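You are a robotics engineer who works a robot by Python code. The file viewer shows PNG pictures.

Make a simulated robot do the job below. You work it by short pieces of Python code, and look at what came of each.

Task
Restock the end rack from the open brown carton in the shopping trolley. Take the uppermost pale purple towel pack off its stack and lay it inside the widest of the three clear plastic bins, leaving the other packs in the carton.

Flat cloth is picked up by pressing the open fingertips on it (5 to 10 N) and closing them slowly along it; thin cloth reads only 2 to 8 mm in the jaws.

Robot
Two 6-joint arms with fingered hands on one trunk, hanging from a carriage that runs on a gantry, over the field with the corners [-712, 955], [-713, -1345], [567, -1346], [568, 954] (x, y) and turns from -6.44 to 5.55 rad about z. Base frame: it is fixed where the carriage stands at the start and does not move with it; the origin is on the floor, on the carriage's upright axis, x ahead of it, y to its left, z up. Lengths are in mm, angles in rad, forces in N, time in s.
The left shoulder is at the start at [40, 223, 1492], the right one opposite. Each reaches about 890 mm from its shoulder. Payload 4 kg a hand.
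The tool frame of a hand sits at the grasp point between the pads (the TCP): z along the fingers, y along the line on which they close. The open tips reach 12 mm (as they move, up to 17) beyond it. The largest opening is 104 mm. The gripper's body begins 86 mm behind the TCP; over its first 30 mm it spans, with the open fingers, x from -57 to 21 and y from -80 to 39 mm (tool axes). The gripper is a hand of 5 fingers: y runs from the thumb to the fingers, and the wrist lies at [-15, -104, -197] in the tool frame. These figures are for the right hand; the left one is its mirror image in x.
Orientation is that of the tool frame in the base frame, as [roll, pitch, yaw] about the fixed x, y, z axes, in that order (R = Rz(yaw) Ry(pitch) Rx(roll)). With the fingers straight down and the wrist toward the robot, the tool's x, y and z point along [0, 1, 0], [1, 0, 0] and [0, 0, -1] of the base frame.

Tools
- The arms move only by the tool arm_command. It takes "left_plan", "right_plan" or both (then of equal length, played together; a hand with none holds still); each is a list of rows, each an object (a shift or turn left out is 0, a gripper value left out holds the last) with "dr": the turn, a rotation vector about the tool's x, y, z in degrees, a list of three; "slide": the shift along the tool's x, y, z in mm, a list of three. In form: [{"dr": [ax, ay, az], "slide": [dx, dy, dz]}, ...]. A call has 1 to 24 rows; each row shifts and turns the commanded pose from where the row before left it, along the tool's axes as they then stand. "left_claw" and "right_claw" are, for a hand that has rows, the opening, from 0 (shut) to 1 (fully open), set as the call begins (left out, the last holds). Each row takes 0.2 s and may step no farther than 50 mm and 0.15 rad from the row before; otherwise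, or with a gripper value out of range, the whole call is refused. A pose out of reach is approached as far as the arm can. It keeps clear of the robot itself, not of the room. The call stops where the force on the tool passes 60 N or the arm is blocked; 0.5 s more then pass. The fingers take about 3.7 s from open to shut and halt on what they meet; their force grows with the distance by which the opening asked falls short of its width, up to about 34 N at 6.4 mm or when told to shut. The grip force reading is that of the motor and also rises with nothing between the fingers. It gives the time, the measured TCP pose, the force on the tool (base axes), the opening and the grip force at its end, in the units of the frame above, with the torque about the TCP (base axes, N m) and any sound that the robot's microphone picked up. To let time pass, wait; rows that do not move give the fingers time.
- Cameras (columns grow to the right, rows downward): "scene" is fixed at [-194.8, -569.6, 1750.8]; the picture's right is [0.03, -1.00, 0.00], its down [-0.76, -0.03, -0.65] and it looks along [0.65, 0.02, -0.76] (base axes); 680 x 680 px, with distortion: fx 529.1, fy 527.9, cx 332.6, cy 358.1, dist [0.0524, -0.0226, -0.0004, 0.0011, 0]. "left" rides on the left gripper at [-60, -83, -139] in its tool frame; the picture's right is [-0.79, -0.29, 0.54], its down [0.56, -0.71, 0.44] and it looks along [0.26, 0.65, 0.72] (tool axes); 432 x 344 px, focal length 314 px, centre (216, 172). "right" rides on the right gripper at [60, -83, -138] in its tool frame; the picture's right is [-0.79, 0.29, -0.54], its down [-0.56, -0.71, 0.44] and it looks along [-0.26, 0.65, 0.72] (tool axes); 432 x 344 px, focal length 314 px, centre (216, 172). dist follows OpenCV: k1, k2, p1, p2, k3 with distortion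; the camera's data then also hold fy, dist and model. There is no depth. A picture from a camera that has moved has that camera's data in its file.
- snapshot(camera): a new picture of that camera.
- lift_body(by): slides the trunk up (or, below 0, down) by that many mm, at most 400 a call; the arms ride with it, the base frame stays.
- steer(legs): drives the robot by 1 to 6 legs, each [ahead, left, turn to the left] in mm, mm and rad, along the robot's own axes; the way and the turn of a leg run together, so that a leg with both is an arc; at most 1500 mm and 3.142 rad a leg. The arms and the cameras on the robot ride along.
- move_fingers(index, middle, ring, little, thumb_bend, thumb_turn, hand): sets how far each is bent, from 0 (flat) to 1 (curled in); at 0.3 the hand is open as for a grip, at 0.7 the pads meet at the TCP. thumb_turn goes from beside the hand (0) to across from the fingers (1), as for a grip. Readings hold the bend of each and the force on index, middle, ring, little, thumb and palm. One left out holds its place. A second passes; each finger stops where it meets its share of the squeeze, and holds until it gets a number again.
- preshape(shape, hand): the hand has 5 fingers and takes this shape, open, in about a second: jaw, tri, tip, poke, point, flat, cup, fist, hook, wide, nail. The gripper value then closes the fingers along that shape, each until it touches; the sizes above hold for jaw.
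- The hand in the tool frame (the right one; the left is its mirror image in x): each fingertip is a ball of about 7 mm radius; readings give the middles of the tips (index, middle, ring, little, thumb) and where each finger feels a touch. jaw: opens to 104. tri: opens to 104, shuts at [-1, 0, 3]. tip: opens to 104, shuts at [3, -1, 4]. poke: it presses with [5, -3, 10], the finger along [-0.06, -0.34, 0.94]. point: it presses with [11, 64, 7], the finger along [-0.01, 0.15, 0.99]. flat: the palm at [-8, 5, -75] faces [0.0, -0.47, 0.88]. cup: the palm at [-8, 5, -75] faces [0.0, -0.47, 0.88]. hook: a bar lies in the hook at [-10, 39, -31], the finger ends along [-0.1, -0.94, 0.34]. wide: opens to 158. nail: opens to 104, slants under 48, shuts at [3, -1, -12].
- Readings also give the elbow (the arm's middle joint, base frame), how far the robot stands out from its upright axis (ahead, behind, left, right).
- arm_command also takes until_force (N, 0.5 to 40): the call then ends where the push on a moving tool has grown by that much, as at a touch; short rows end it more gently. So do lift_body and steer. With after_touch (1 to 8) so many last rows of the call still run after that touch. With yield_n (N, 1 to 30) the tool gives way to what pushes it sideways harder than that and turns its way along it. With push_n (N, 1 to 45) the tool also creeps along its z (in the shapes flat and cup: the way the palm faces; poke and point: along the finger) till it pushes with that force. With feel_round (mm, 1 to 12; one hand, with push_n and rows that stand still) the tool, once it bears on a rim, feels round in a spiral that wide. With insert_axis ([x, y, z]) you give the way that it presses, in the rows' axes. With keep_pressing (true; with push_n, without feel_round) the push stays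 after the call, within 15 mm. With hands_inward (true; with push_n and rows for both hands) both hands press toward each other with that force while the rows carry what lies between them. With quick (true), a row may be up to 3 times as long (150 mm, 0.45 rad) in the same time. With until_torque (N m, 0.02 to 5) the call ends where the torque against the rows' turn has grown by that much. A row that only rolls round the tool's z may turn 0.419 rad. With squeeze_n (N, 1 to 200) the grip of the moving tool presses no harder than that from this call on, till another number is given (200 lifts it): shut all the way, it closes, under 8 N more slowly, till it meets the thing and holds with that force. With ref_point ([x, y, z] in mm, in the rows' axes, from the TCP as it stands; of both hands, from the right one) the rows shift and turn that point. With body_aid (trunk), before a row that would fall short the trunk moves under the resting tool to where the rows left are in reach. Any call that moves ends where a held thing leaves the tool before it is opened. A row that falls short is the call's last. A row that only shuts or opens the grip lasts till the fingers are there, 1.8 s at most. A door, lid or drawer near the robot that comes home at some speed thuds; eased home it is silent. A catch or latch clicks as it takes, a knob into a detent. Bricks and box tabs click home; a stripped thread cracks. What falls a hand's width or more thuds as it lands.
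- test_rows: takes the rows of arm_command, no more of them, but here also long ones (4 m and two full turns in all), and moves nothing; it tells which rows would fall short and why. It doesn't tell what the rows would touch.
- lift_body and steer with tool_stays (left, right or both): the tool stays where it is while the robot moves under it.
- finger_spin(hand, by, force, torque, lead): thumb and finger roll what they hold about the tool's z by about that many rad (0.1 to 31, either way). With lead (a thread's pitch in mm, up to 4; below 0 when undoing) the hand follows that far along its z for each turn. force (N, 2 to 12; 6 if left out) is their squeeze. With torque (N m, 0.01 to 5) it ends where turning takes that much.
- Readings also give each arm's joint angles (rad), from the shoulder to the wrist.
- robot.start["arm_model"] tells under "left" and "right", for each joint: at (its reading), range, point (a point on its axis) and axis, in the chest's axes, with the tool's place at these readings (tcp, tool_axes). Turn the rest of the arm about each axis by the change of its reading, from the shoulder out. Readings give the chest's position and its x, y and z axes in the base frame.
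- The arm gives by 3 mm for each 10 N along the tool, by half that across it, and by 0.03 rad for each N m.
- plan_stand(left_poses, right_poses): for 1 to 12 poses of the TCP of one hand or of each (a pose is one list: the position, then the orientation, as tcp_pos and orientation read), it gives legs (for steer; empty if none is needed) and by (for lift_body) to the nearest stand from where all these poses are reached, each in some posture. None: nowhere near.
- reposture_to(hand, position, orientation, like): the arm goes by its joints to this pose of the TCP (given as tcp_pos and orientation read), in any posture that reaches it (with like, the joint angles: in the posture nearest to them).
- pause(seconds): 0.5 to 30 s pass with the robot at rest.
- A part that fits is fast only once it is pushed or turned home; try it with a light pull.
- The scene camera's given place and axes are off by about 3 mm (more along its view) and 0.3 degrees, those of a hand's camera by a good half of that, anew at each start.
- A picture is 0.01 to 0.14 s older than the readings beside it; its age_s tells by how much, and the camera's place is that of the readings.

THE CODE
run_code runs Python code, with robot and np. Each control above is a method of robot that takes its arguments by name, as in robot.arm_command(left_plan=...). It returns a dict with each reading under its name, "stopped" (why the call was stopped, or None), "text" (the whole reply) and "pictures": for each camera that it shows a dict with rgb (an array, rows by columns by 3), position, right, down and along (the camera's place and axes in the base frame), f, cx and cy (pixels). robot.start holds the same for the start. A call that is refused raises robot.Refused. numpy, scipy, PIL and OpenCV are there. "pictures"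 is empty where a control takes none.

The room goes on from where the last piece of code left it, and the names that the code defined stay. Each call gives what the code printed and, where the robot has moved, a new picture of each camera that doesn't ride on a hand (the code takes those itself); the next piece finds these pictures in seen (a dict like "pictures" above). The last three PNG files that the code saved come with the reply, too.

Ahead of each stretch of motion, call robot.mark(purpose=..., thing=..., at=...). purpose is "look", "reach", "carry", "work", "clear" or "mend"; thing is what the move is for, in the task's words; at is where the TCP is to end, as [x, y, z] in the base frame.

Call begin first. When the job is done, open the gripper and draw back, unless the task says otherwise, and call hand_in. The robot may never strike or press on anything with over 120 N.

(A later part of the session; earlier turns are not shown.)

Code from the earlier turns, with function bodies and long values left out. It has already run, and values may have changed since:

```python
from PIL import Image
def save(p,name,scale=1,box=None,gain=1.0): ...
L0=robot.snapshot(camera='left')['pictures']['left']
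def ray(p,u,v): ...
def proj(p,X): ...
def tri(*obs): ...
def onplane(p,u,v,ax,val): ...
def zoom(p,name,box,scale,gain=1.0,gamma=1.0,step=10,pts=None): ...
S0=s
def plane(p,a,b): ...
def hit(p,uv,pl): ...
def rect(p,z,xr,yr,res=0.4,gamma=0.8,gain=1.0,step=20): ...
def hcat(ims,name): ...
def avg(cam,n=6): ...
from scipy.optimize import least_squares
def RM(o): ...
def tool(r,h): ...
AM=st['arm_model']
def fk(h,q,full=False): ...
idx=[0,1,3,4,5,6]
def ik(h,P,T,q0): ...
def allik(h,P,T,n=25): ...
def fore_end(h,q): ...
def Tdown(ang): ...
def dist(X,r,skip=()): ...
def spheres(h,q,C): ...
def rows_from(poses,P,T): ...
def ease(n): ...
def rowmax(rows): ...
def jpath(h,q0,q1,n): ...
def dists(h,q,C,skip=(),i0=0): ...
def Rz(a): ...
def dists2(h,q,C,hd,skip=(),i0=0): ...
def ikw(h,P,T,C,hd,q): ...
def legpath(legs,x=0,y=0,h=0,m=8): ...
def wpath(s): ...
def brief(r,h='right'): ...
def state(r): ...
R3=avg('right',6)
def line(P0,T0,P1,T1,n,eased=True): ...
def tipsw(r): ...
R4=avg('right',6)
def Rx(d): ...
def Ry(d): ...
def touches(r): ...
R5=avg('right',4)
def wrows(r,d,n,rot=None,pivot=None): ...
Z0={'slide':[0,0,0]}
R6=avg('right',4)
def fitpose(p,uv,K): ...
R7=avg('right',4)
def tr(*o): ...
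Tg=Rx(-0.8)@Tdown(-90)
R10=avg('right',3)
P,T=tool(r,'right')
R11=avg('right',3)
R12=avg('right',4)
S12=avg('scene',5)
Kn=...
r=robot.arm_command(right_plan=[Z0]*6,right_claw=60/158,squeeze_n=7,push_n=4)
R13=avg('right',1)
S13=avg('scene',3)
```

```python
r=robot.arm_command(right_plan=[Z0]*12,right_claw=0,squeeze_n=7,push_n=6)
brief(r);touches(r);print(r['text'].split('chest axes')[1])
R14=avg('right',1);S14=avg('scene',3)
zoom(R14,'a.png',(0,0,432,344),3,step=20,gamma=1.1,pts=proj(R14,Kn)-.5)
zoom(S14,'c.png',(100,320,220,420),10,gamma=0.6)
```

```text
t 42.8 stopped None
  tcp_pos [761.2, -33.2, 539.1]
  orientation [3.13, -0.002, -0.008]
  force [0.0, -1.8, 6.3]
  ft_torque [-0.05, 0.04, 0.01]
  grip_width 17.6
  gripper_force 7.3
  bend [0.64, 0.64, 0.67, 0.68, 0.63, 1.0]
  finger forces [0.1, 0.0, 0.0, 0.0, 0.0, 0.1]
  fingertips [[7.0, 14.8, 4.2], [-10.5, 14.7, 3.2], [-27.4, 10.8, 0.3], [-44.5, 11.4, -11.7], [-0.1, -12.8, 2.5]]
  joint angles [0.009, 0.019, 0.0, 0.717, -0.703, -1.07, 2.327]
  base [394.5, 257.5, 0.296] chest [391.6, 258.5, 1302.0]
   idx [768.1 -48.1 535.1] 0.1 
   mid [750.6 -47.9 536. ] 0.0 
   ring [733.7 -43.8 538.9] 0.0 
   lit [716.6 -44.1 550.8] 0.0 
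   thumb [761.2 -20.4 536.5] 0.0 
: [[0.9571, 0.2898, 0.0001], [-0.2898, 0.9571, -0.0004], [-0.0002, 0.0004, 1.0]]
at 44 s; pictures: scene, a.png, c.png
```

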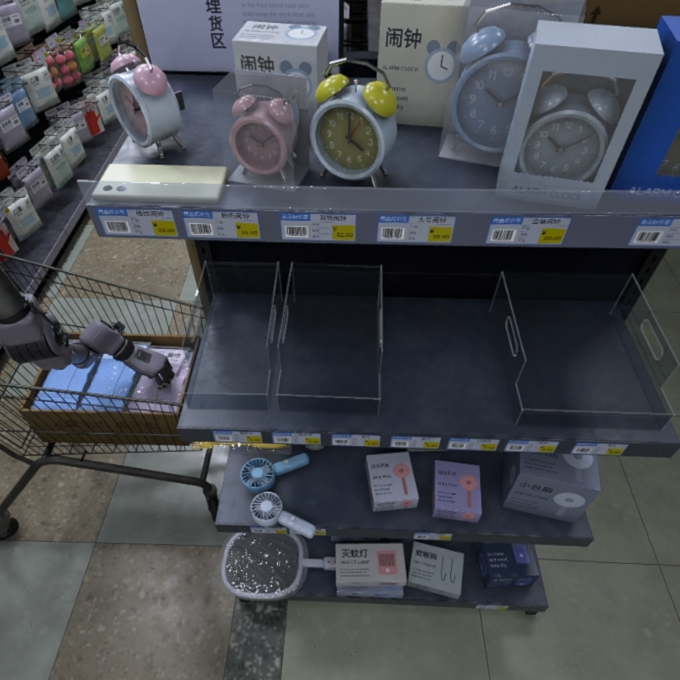

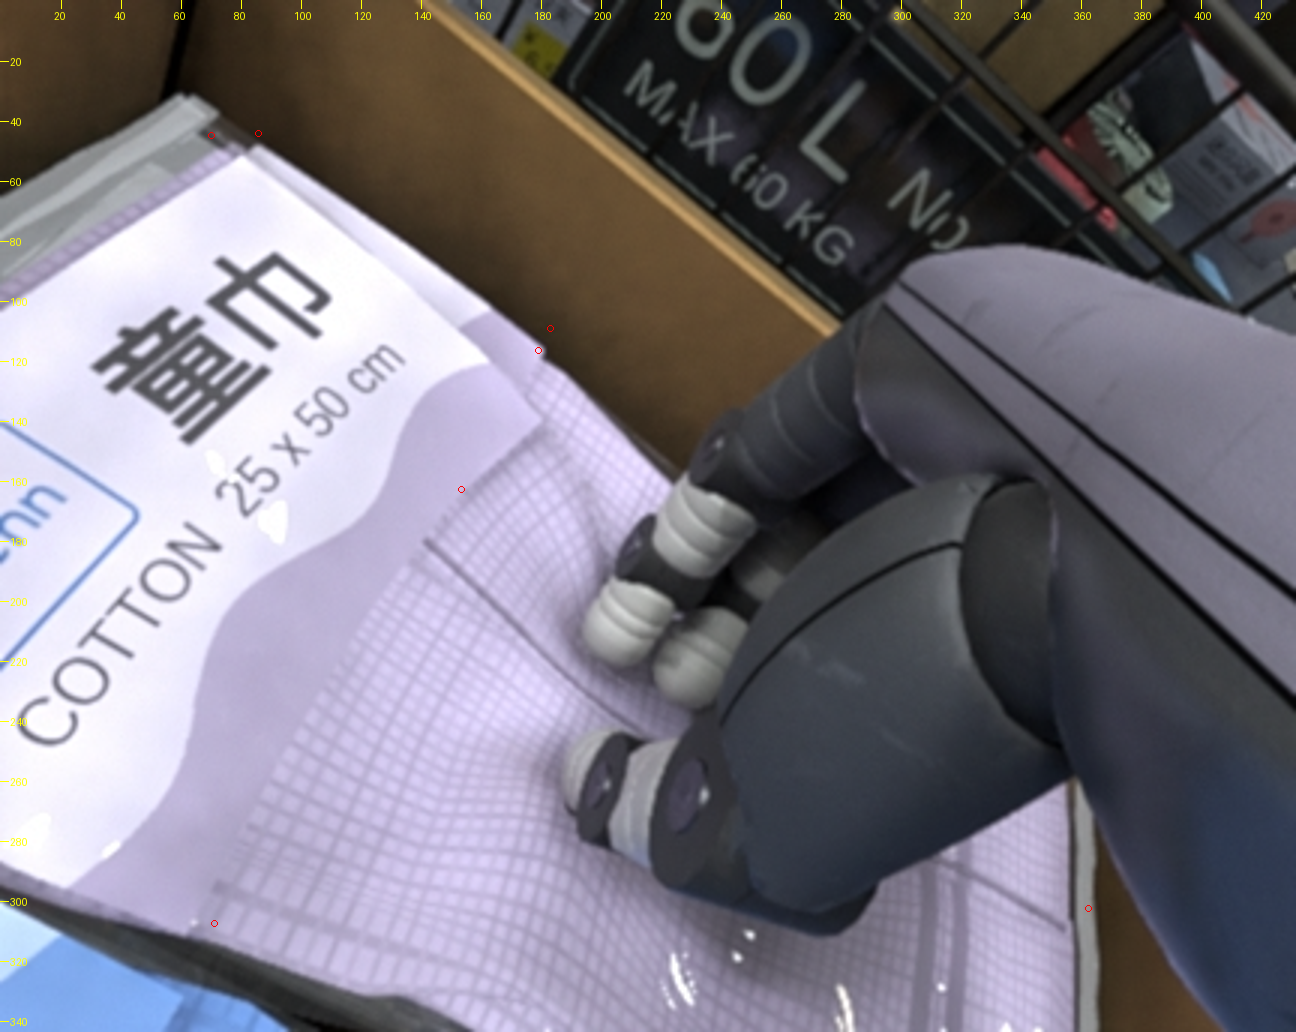

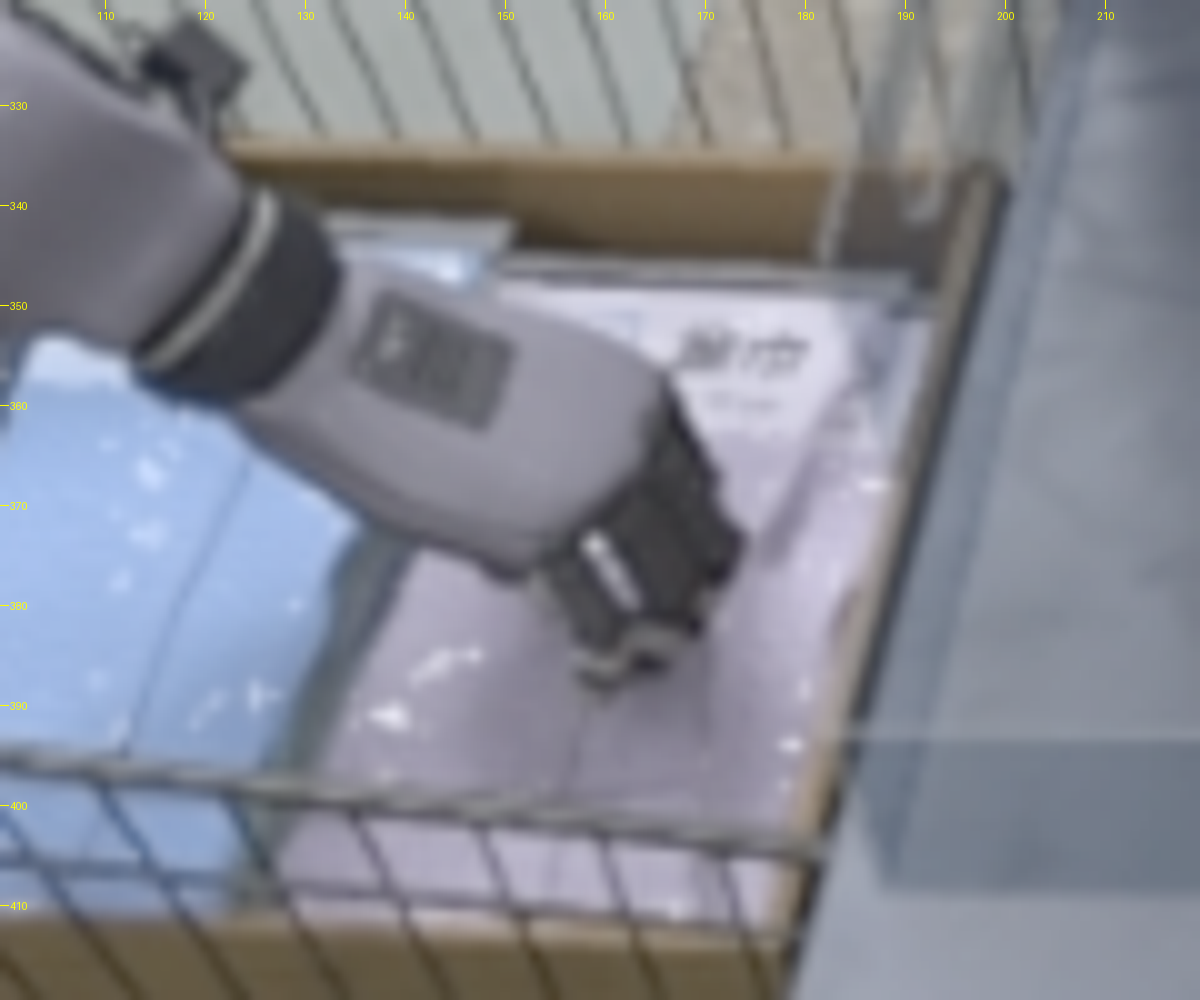

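```python
robot.mark(purpose='carry',thing='uppermost pale purple towel pack',at=[761,-40,579])
P,T=tool(r,'right')
poses=[(P+np.array([0,-7*d/40,d]),T) for d in (2,5,9,14,20,26,33,40)]
r=robot.arm_command(right_plan=rows_from(poses,P,T))
brief(r);touches(r);print(r['text'].split('chest axes')[1])
R15=avg('right',1);S15=avg('scene',2)
zoom(R15,'a.png',(0,0,432,344),3,step=20,gamma=1.1,pts=proj(R15,Kn)-.5)
zoom(S15,'c.png',(100,320,220,420),10,gamma=0.6)
```

```text
t 46.3 stopped None
  tcp_pos [757.5, -41.2, 577.5]
  orientation [3.132, -0.002, -0.008]
  force [-0.4, 0.0, 0.2]
  ft_torque [0.01, 0.01, 0.06]
  grip_width 11.4
  gripper_force 6.5
  bend [0.71, 0.65, 0.7, 0.7, 0.66, 1.0]
  finger forces [0.0, 0.0, 0.1, 0.0, 0.1, 0.0]
  fingertips [[5.7, 8.5, 1.7], [-10.0, 14.1, 4.2], [-26.5, 7.1, -0.3], [-44.8, 9.1, -11.4], [1.1, -8.1, 0.9]]
  joint angles [-0.106, 0.03, 0.0, 1.014, -0.637, -1.208, 2.196]
  base [394.5, 257.5, 0.296] chest [391.3, 259.0, 1302.0]
   idx [763.1 -49.8 575.9] 0.0 
   mid [747.4 -55.3 573.4] 0.0 
   ring [730.9 -48.1 577.8] 0.1 
   lit [712.6 -49.8 588.9] 0.0 
   thumb [758.7 -33.1 576.5] 0.1 
: [[0.9571, 0.2898, 0.0], [-0.2898, 0.9571, 0.0001], [0.0001, -0.0001, 1.0]]
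at 47 s; pictures: scene, a.png, c.png
```

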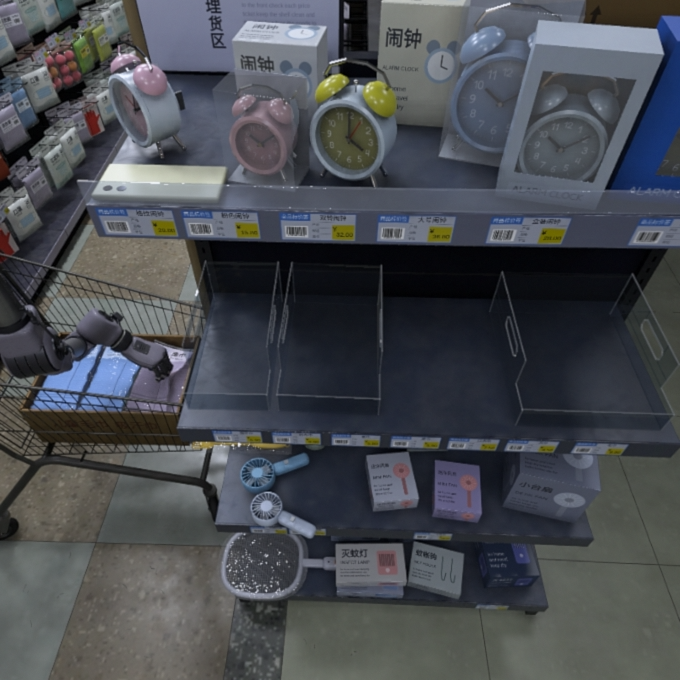

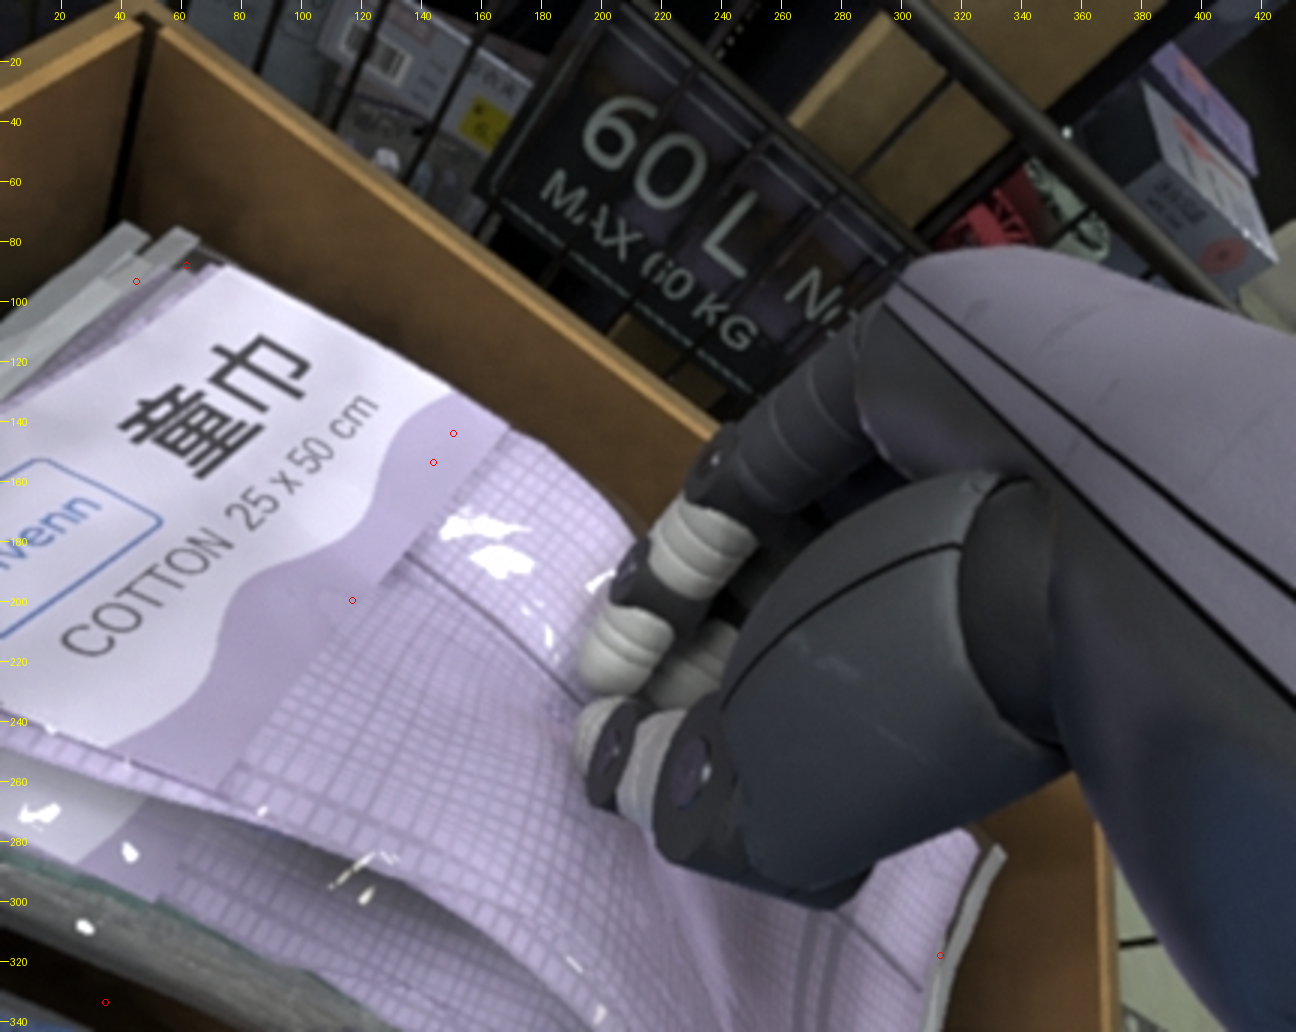

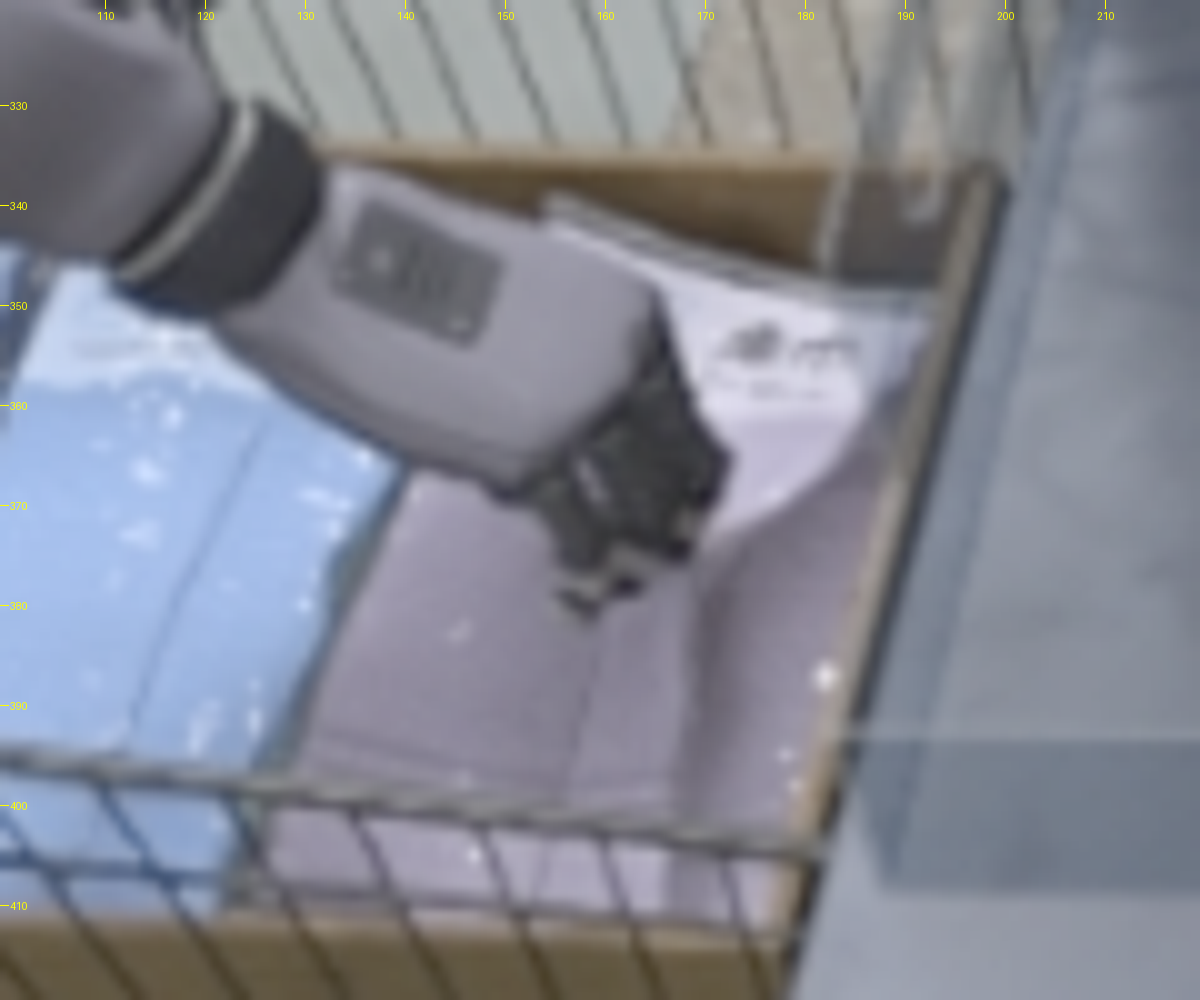

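```python
R15=avg('right',4)
def zz(p,box,s,**k):
    zoom(p,'_t.tmp.png',box,s,**k);im=Image.open('_t.tmp.png').copy();import os;os.remove('_t.tmp.png');return im
def vcat(ims,name):
    W=max(i.width for i in ims);H=sum(i.height for i in ims);o=Image.new('RGB',(W,H));y=0
    for i in ims:o.paste(i,(0,y));y+=i.height
    o.save(name)
vcat([zz(p,(0,260,170,344),7,gamma=0.8,gain=1.3) for p in (R5,R15)],'a.png')
vcat([zz(R4,(0,270,170,344),7,gamma=0.8,gain=1.3),zz(R3,(0,160,110,240),10,gamma=0.8,gain=1.3)],'b.png')
print([p['position'] for p in (R3,R4,R5,R6,R15)])
```

```text
[array([735.1, 101.5, 834. ]), array([825.8,  34.4, 730.1]), array([824.7,  47.5, 690. ]), array([821.9,  49.5, 687. ]), array([820.2,  42.7, 715.4])]
at 50 s; pictures: a.png, b.png
```

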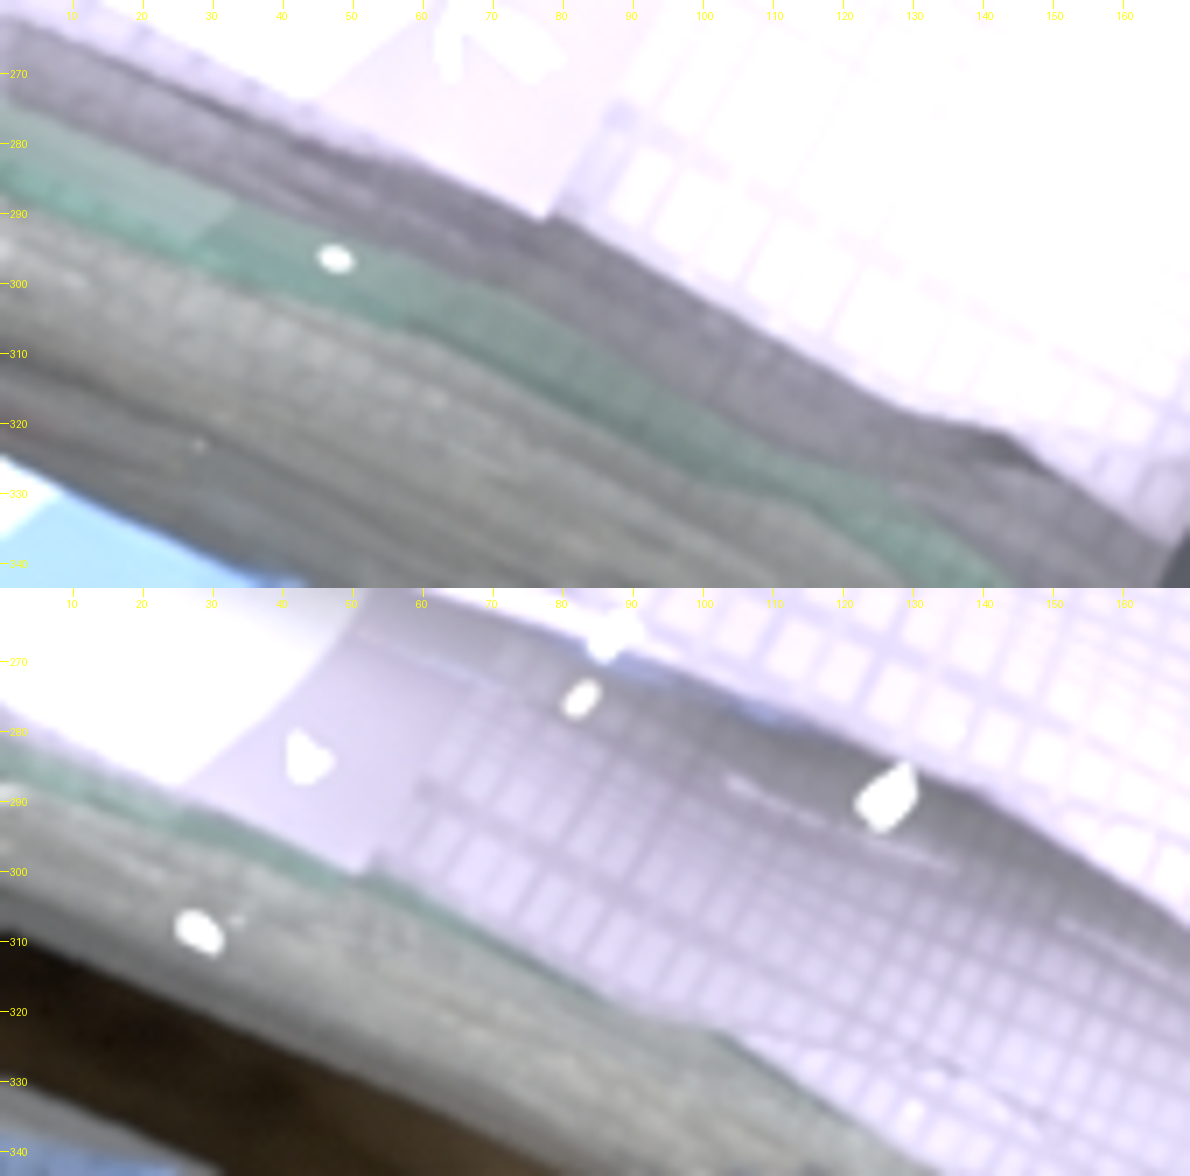

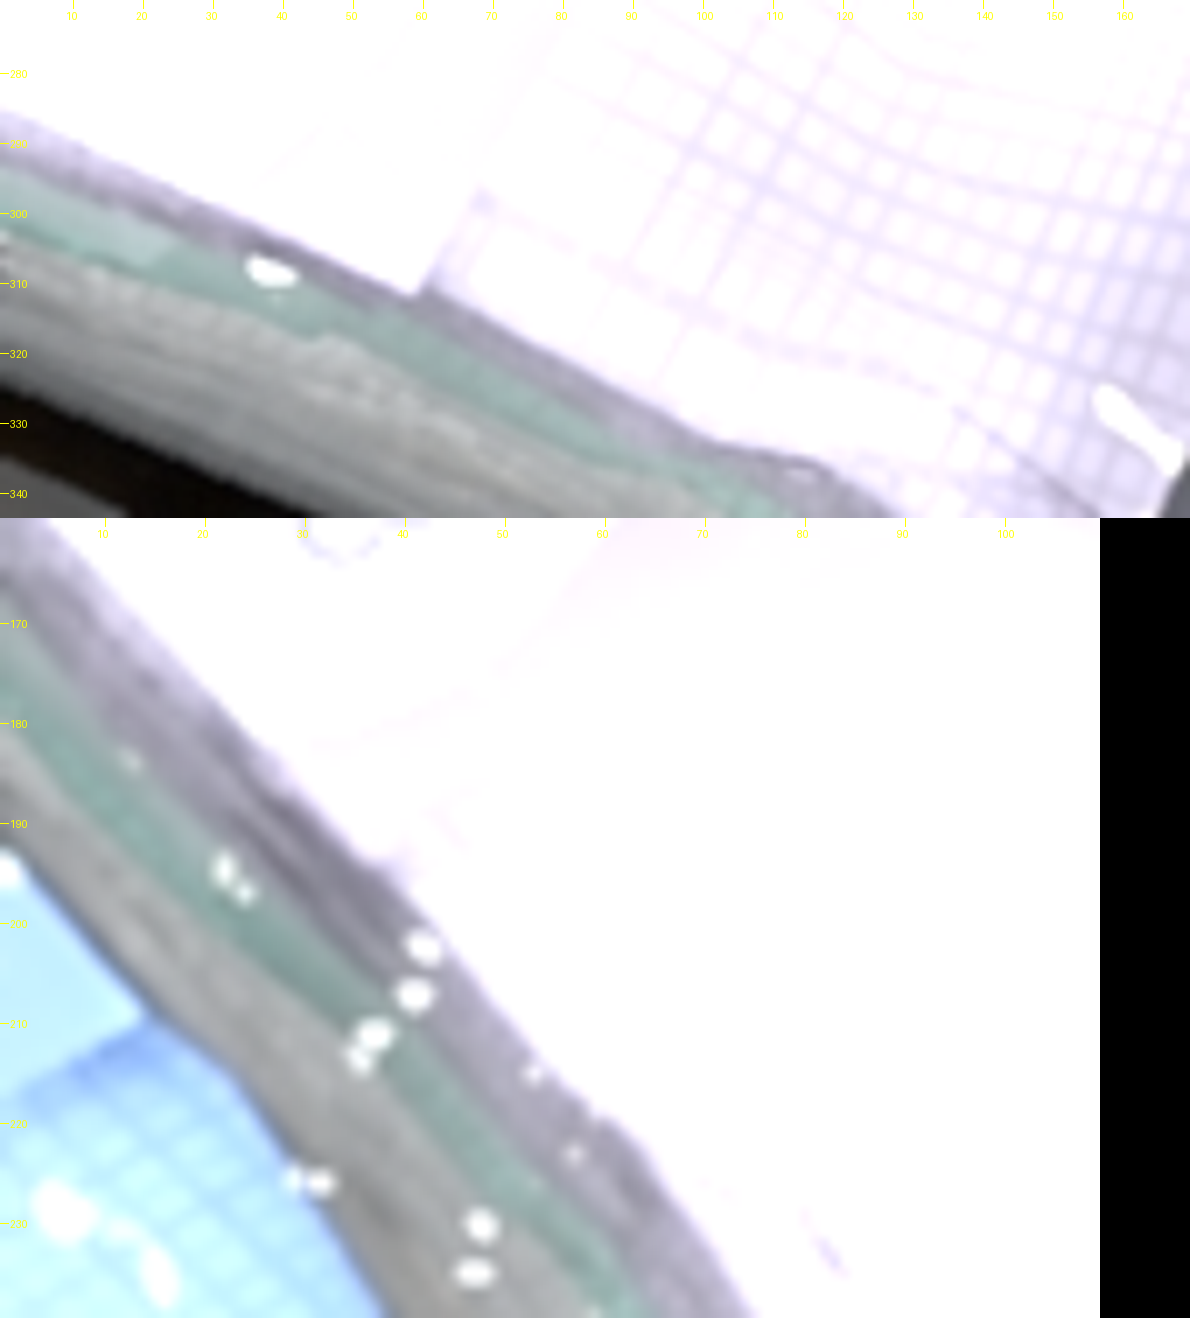

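```python
G=tr((R4,44,318),(R5,57,307),(R6,61,298),(R3,33,209.5),(L0,324,58.5));print('green before',G)
print('pred now',proj(R15,G[0])-.5,'if sunk 14',proj(R15,G[0]-[0,0,14])-.5)
print('2nd NL now',[onplane(R15,51,301,2,z) for z in (545,533,520)])
print('green now',[onplane(R15,48.5,303,2,z) for z in (533,520,506)])
hcat([rect(p,G[0][2],(750,860),(-10,40),res=0.16,gamma=0.8,gain=1.3,step=10) for p in (R4,R5,R6,R15)],'a.png')
```

```text
green before (array([810. ,   8.7, 523.3]), [1.7, 0.9, 1.3, 2.4, 2.4])
pred now [[ 45.50119696 301.10990462]] if sunk 14 [[ 41.37055031 304.9259477 ]]
2nd NL now [array([809.4,  11.5, 545. ]), array([808.7,   9.3, 533. ]), array([807.8,   6.9, 520. ])]
green now [array([809.2,  10.5, 533. ]), array([808.4,   8.2, 520. ]), array([807.5,   5.7, 506. ])]
at 50 s; pictures: a.png
```

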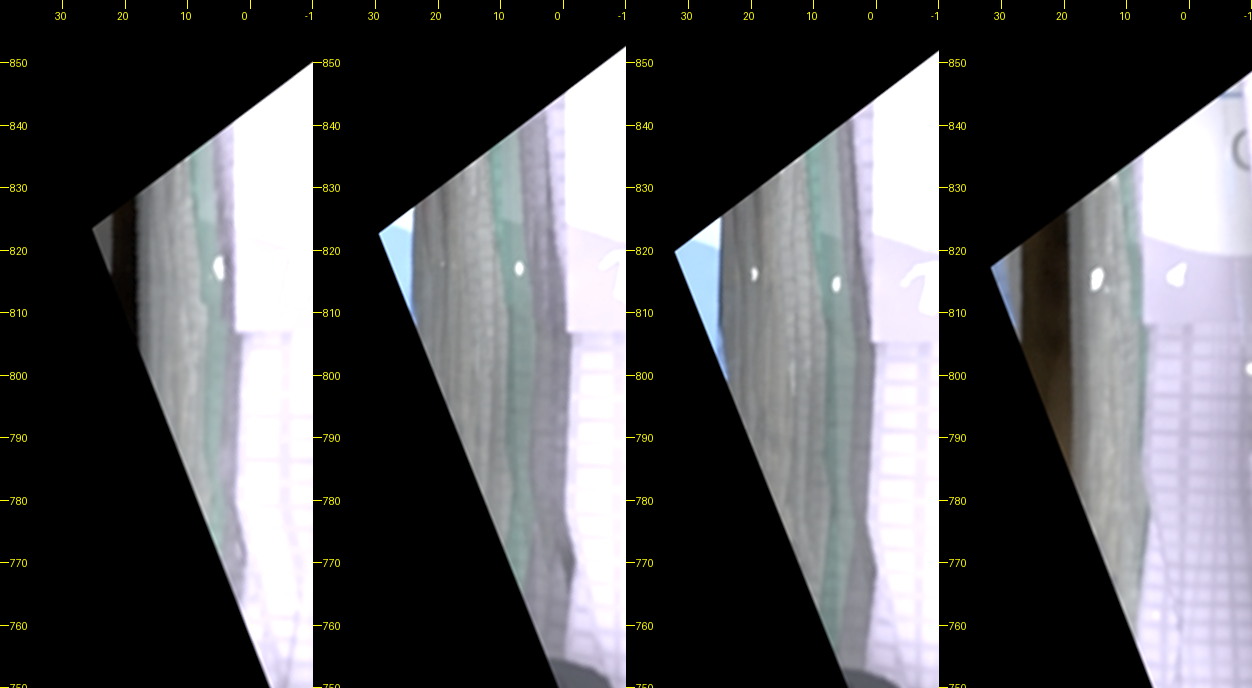

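```python
C,hd=state(r);qL=np.array(r['left_joint angles'])
camL=np.array([-60,-83,-139.]);alL=np.array([0.26,0.65,0.72]);alL/=np.linalg.norm(alL)
def camw(q):
    P,T=fk('left',q);return Rz(hd)@(P+T@camL)+C,Rz(hd)@T@alL,Rz(hd)@P+C
def lookq(target,q0,cpos=None,w=0.003):
    rg=np.array(AM['left']['range'])[idx]
    def mk(x):
        q=np.zeros(7);q[idx]=x;return q
    def f(x):
        c,a,p=camw(mk(x));d=np.array(target)-c;d/=np.linalg.norm(d)
        return np.r_[10*(a-d),np.array([2,3,1.5,.4,.4,.4])*(x-q0[idx]),w*(c-cpos) if cpos is not None else []]
    return mk(least_squares(f,np.clip(q0[idx],rg[:,0]+.11,rg[:,1]-.11),bounds=(rg[:,0]+.1,rg[:,1]-.1)).x)
qv=lookq([800,300,300],qL,np.array([300,480,620]))
print(qv.round(2),[v.round(2) for v in camw(qv)])
qs_,rowsV=jpath('left',qL,qv,10);print(rowmax(rowsV),[dists2('left',q,C,hd) for q in qs_])
print(robot.test_rows(left_plan=rowsV)['text'])
```

```text
[-0.28  0.09  0.    0.65 -1.27  0.89  1.71] [array([453.07, 484.9 , 709.98]), array([ 0.61, -0.33, -0.72]), array([527.2 , 421.57, 567.49])]
(np.float64(35.056846243933165), np.float64(0.15906444803061717)) [(72, 'post', 4), (68, 'post', 4), (63, 'post', 4), (56, 'post', 4), (48, 'post', 4), (39, 'post', 4), (29, 'post', 4), (17, 'post', 5), (8, 'post', 5), (3, 'post', 5)]
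every row is in reach
left fingertips at the last pose, as now bent (base frame): [[587.0, 421.0, 567.0], [584.0, 433.0, 550.0], [581.0, 449.0, 536.0], [571.0, 477.0, 529.0], [470.0, 413.0, 574.0]]
at 52 s; pictures: scene
```

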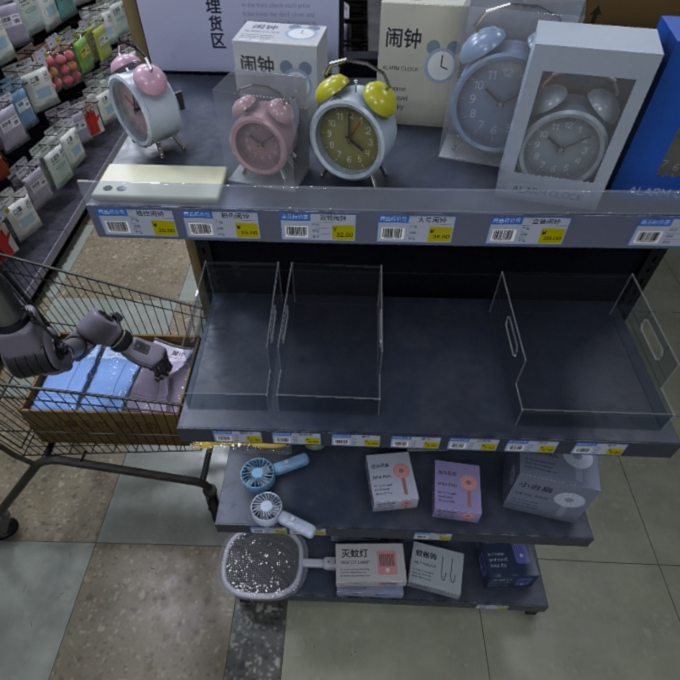

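```python
qv=lookq([800,380,260],qL,np.array([240,500,680]),w=0.03)
print(qv.round(2),[v.round(2) for v in camw(qv)])
qs_=[qL+(qv-qL)*np.array([1-(1-s)**1.6,s,0,s,s,s,s]) for s in ease(12)]
rowsV=rows_from([fk('left',q) for q in qs_],*fk('left',qL));print(rowmax(rowsV),[dists2('left',q,C,hd) for q in qs_])
print([round((spheres('left',q,0)[0]@Rz(hd).T+C)[:,0].max()) for q in qs_])
print(robot.test_rows(left_plan=rowsV)['text'])
```

```text
[-0.46  0.17  0.    0.44 -0.81  1.13  0.8 ] [array([243.28, 499.33, 682.19]), array([ 0.78, -0.17, -0.6 ]), array([354.33, 473.98, 552.43])]
(np.float64(30.225157928274395), np.float64(0.187859097783669)) [(81, 'post', 4), (97, 'post', 4), (118, 'post', 4), (128, 'post', 8), (139, 'post', 7), (148, 'post', 4), (147, 'post', 4), (141, 'post', 4), (133, 'post', 4), (114, 'post', 2), (96, 'post', 2), (87, 'post', 2)]
[400, 382, 365, 365, 365, 365, 365, 365, 381, 399, 410, 415]
every row is in reach
left fingertips at the last pose, as now bent (base frame): [[411.0, 464.0, 568.0], [415.0, 481.0, 556.0], [417.0, 501.0, 548.0], [412.0, 531.0, 549.0], [298.0, 473.0, 539.0]]
at 55 s; pictures: scene
```

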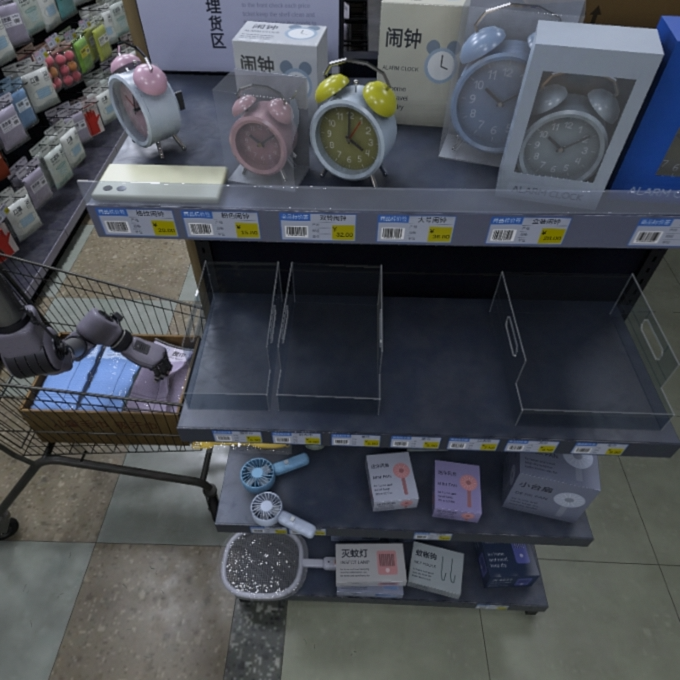

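```python
qs_=[qL+(qv-qL)*np.array([1-(1-s)**1.6,s,0,s,s,s,s]) for s in ease(16)]
rowsV=rows_from([fk('left',q) for q in qs_],*fk('left',qL));print(rowmax(rowsV))
robot.mark(purpose='look',thing='pale purple towel pack that slipped',at=[354,474,552])
r=robot.arm_command(left_plan=rowsV)
brief(r,'left');brief(r);print(r['text'].split('chest axes')[1])
L16=avg('left',3);R16=avg('right',1)
zoom(L16,'a.png',(0,0,432,344),3,step=20,gamma=0.7)
zoom(R16,'b.png',(0,0,432,344),2,step=20,gamma=1.0)
```

```text
(np.float64(23.786238120855014), np.float64(0.14032369826106275))
t 58.7 stopped None
  tcp_pos [355.8, 474.6, 549.7]
  orientation [2.908, 0.564, 1.449]
  force [0.5, 0.3, 0.0]
  ft_torque [0.0, 0.01, 0.0]
  grip_width 103.7
  gripper_force 0.1
  bend [0.3, 0.3, 0.3, 0.3, 0.3, 0.98]
  finger forces [0.0, 0.1, 0.0, 0.0, 0.0, 0.0]
  fingertips [[-11.5, 57.8, 3.5], [9.9, 58.5, 3.5], [30.9, 60.1, 0.3], [55.1, 55.3, -17.5], [-0.3, -59.0, 2.4]]
  joint angles [-0.45, 0.169, 0.0, 0.435, -0.812, 1.126, 0.794]
  base [394.5, 257.5, 0.296] chest [391.3, 258.8, 1302.0]
t 58.7 stopped None
  tcp_pos [757.7, -41.6, 577.5]
  orientation [3.132, -0.002, -0.008]
  force [0.3, -0.7, -0.5]
  ft_torque [-0.02, 0.0, 0.07]
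  grip_width 4.6
  gripper_force 6.8
  bend [0.71, 0.68, 0.71, 0.71, 0.69, 1.0]
  finger forces [0.0, 0.0, 0.0, 0.0, 0.0, 0.0]
  fingertips [[6.0, 4.6, 3.0], [-9.7, 9.8, 3.9], [-26.6, 3.8, 0.0], [-43.3, 5.5, -12.3], [-0.1, -6.5, 0.8]]
  joint angles [-0.106, 0.03, 0.0, 1.014, -0.637, -1.208, 2.197]
  base [394.5, 257.5, 0.296] chest [391.3, 258.8, 1302.0]
: [[0.9571, 0.2898, -0.0001], [-0.2898, 0.9571, 0.0], [0.0001, 0.0, 1.0]]
at 60 s; pictures: scene, a.png, b.png
```

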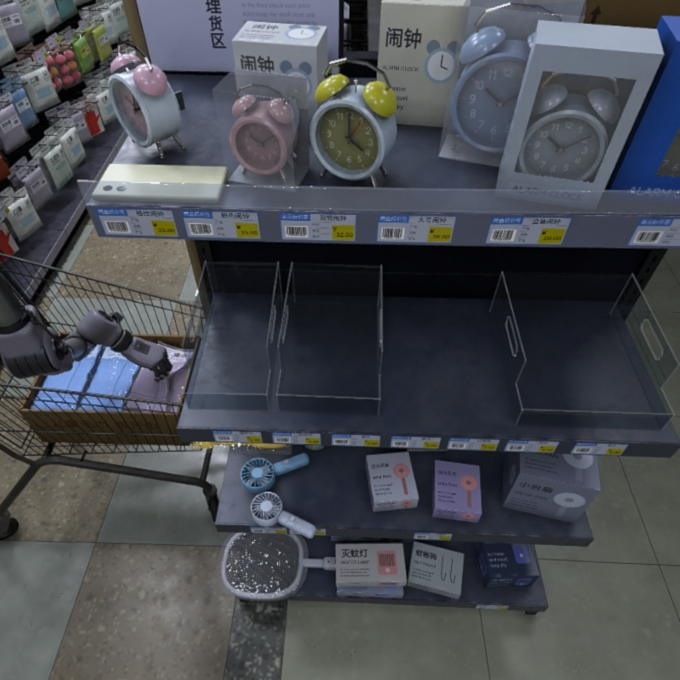

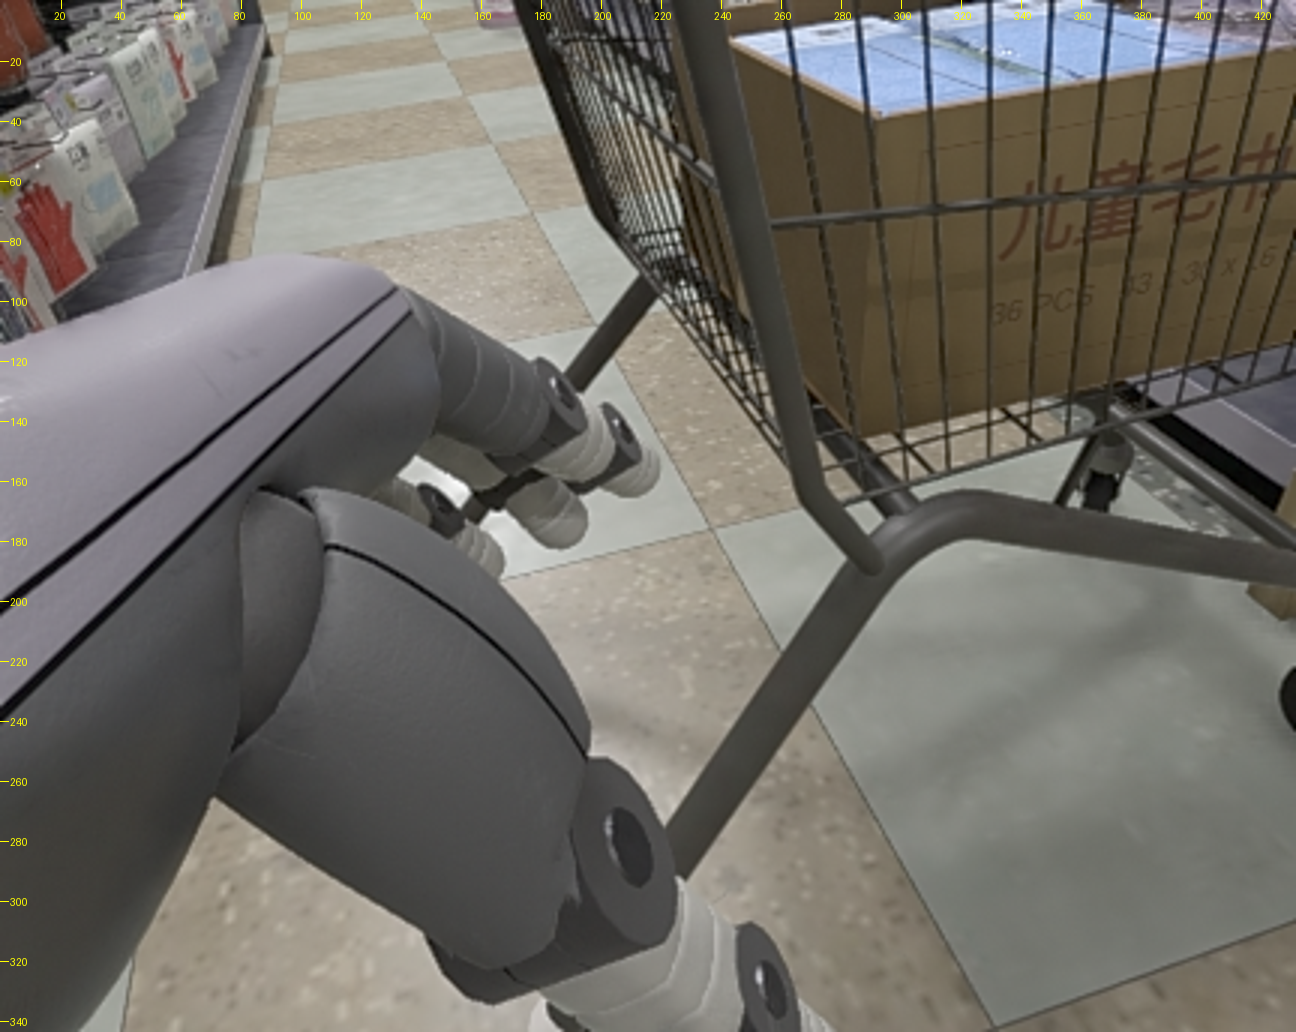

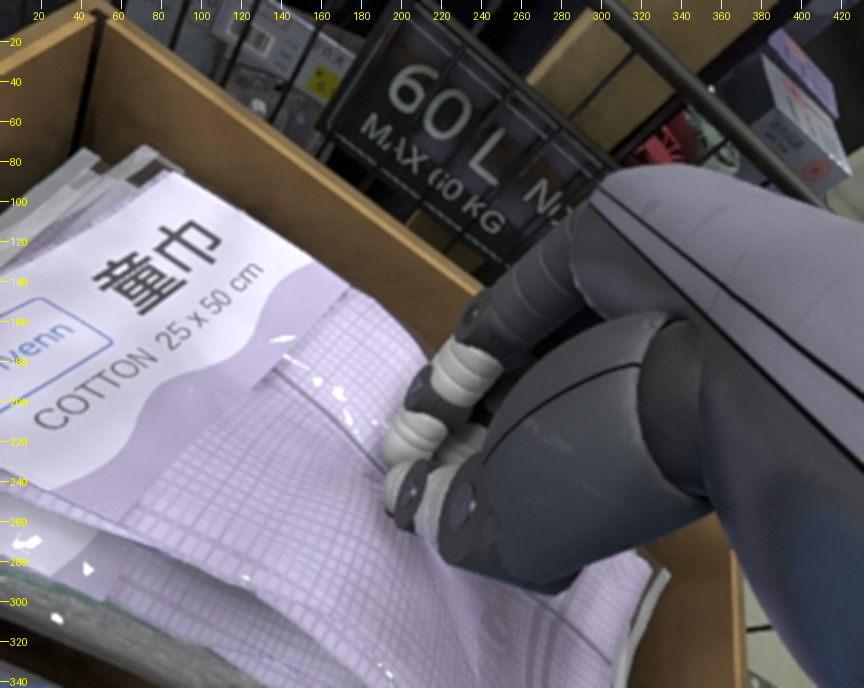

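```python
print([onplane(L16,u,v,2,0) for u,v in [(159,9),(173,8),(157,0)]])
print(proj(S0,onplane(L16,165,8,2,0)),proj(L0,onplane(L16,165,8,2,0)))
zoom(L16,'a.png',(130,0,210,40),16,gamma=0.8)
```

```text
[array([4643.8,   36. ,    0. ]), array([4579.3, -131.1,    0. ]), array([5405.7,  -37.6,    0. ])]
[[289.21502885  56.51772605]] [[157.70582286 -78.14957016]]
at 60 s; pictures: a.png
```

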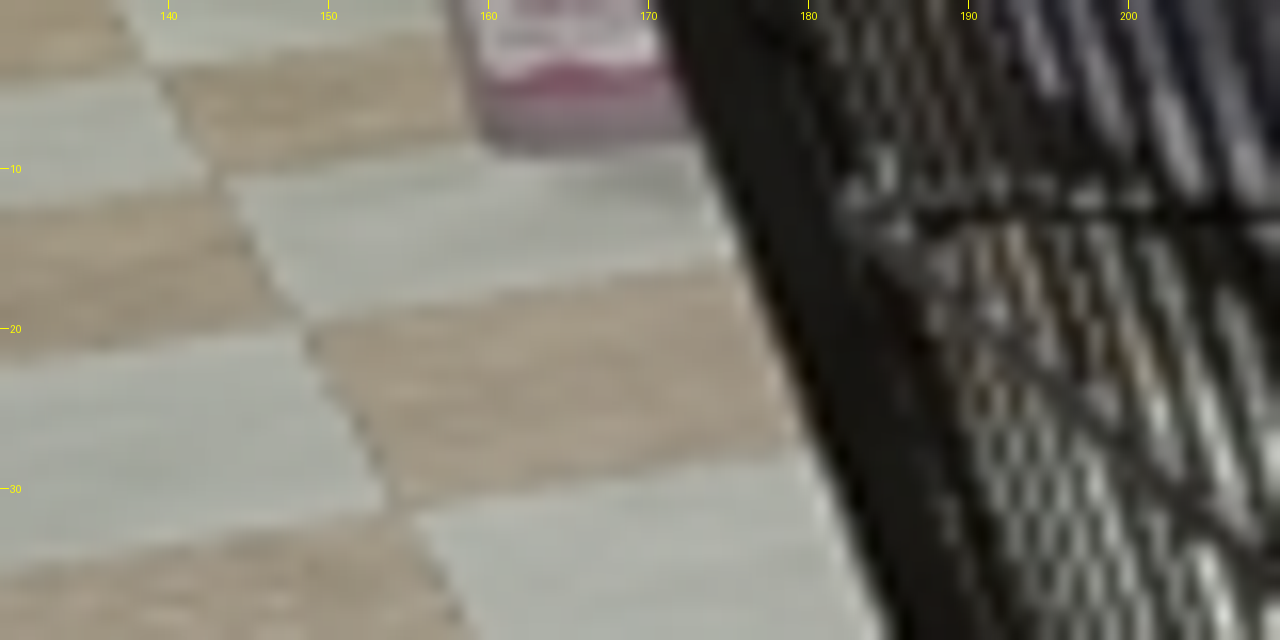

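```python
qL=np.array(r['left_joint angles'])
qb=lookq([-1100,-100,0],np.array([-0.46,0.17,0,0.44,-0.81,-0.8,0.8]))
print(qb.round(2),[v.round(2) for v in camw(qb)])
qs_,rowsV=jpath('left',qL,qb,18);print(rowmax(rowsV),min(dists2('left',q,C,hd)[0] for q in qs_))
XX=np.vstack([spheres('left',q,0)[0]@Rz(hd).T+C for q in qs_]);print(XX.min(0).round(),XX.max(0).round())
t=robot.test_rows(left_plan=rowsV)['text'];print(t)
if t.startswith('every') and rowmax(rowsV)[1]<0.15 and rowmax(rowsV)[0]<50 and XX[:,1].max()<750:
    robot.mark(purpose='look',thing='pale purple towel pack that slipped',at=camw(qb)[2].round().tolist())
    r=robot.arm_command(left_plan=rowsV)
    brief(r,'left');brief(r);print(r['text'].split('chest axes')[1])
    L17=avg('left',2);R17=avg('right',1)
    zoom(L17,'a.png',(0,0,432,344),3,step=20,gamma=0.7)
    zoom(R17,'b.png',(0,0,432,344),2,step=20,gamma=1.0)
```

```text
[-0.45  0.14  0.    0.45  0.5  -1.01  1.03] [array([173.4 , 528.79, 597.42]), array([-0.83, -0.41, -0.39]), array([ 36.01, 433.13, 555.2 ])]
(np.float64(33.655986939629386), np.float64(0.16428307911091297)) 86
[-33. 408. 428.] [ 414.  669. 1302.]
every row is in reach
left fingertips at the last pose, as now bent (base frame): [[1.0, 454.0, 512.0], [-14.0, 453.0, 527.0], [-27.0, 457.0, 543.0], [-35.0, 471.0, 569.0], [75.0, 409.0, 591.0]]
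at 62 s; pictures: scene
```

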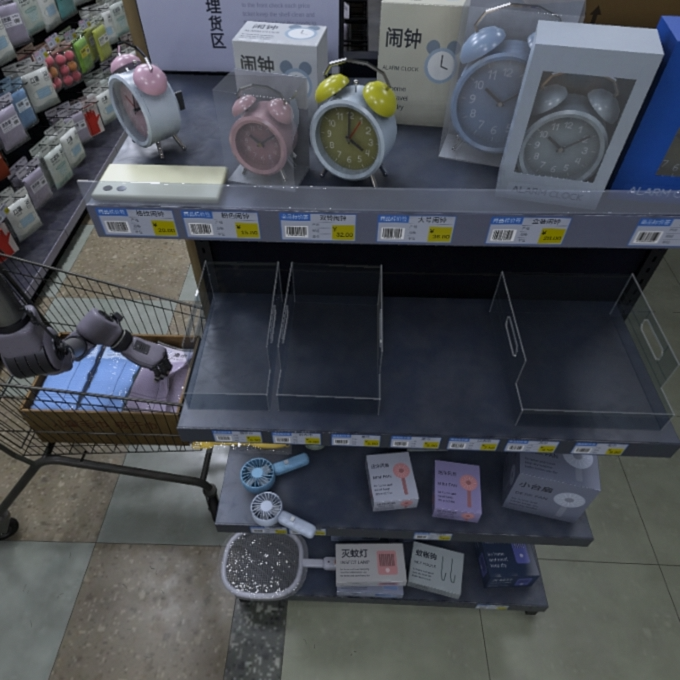

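```python
qs_,rowsV=jpath('left',qL,qb,20);print(rowmax(rowsV))
robot.mark(purpose='look',thing='pale purple towel pack that slipped',at=camw(qb)[2].round().tolist())
r=robot.arm_command(left_plan=rowsV)
brief(r,'left');brief(r);print(r['text'].split('chest axes')[1])
L17=avg('left',2);R17=avg('right',1)
zoom(L17,'a.png',(0,0,432,344),3,step=20,gamma=0.7)
zoom(R17,'b.png',(0,0,432,344),2,step=20,gamma=1.0)
```

```text
(np.float64(30.011325063087273), np.float64(0.14604163737852502))
t 66.9 stopped None
  tcp_pos [35.2, 432.6, 557.2]
  orientation [-1.989, -0.846, -3.125]
  force [0.7, -0.3, 0.3]
  ft_torque [0.01, 0.0, 0.0]
  grip_width 103.7
  gripper_force 0.0
  bend [0.3, 0.3, 0.3, 0.3, 0.3, 0.98]
  finger forces [0.0, 0.1, 0.1, 0.0, 0.0, 0.0]
  fingertips [[-11.5, 57.8, 3.5], [9.9, 58.5, 3.5], [30.9, 60.1, 0.3], [55.1, 55.3, -17.5], [-0.3, -59.0, 2.4]]
  joint angles [-0.471, 0.141, 0.0, 0.492, 0.497, -1.023, 1.038]
  base [394.5, 257.5, 0.296] chest [391.4, 258.9, 1302.0]
t 66.9 stopped None
  tcp_pos [757.8, -41.5, 577.6]
  orientation [3.132, -0.002, -0.008]
  force [0.8, 0.0, -0.8]
  ft_torque [-0.01, 0.02, 0.04]
  grip_width 4.6
  gripper_force 6.7
  bend [0.71, 0.68, 0.71, 0.71, 0.69, 1.0]
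  finger forces [0.1, 0.1, 0.0, 0.0, 0.1, 0.0]
  fingertips [[6.0, 4.6, 3.0], [-9.7, 9.8, 3.9], [-26.6, 3.8, 0.0], [-43.3, 5.5, -12.3], [-0.1, -6.5, 0.8]]
  joint angles [-0.106, 0.03, 0.0, 1.014, -0.639, -1.208, 2.197]
  base [394.5, 257.5, 0.296] chest [391.4, 258.9, 1302.0]
: [[0.9571, 0.2898, 0.0], [-0.2898, 0.9571, 0.0], [0.0, 0.0, 1.0]]
at 67 s; pictures: scene, a.png, b.png
```

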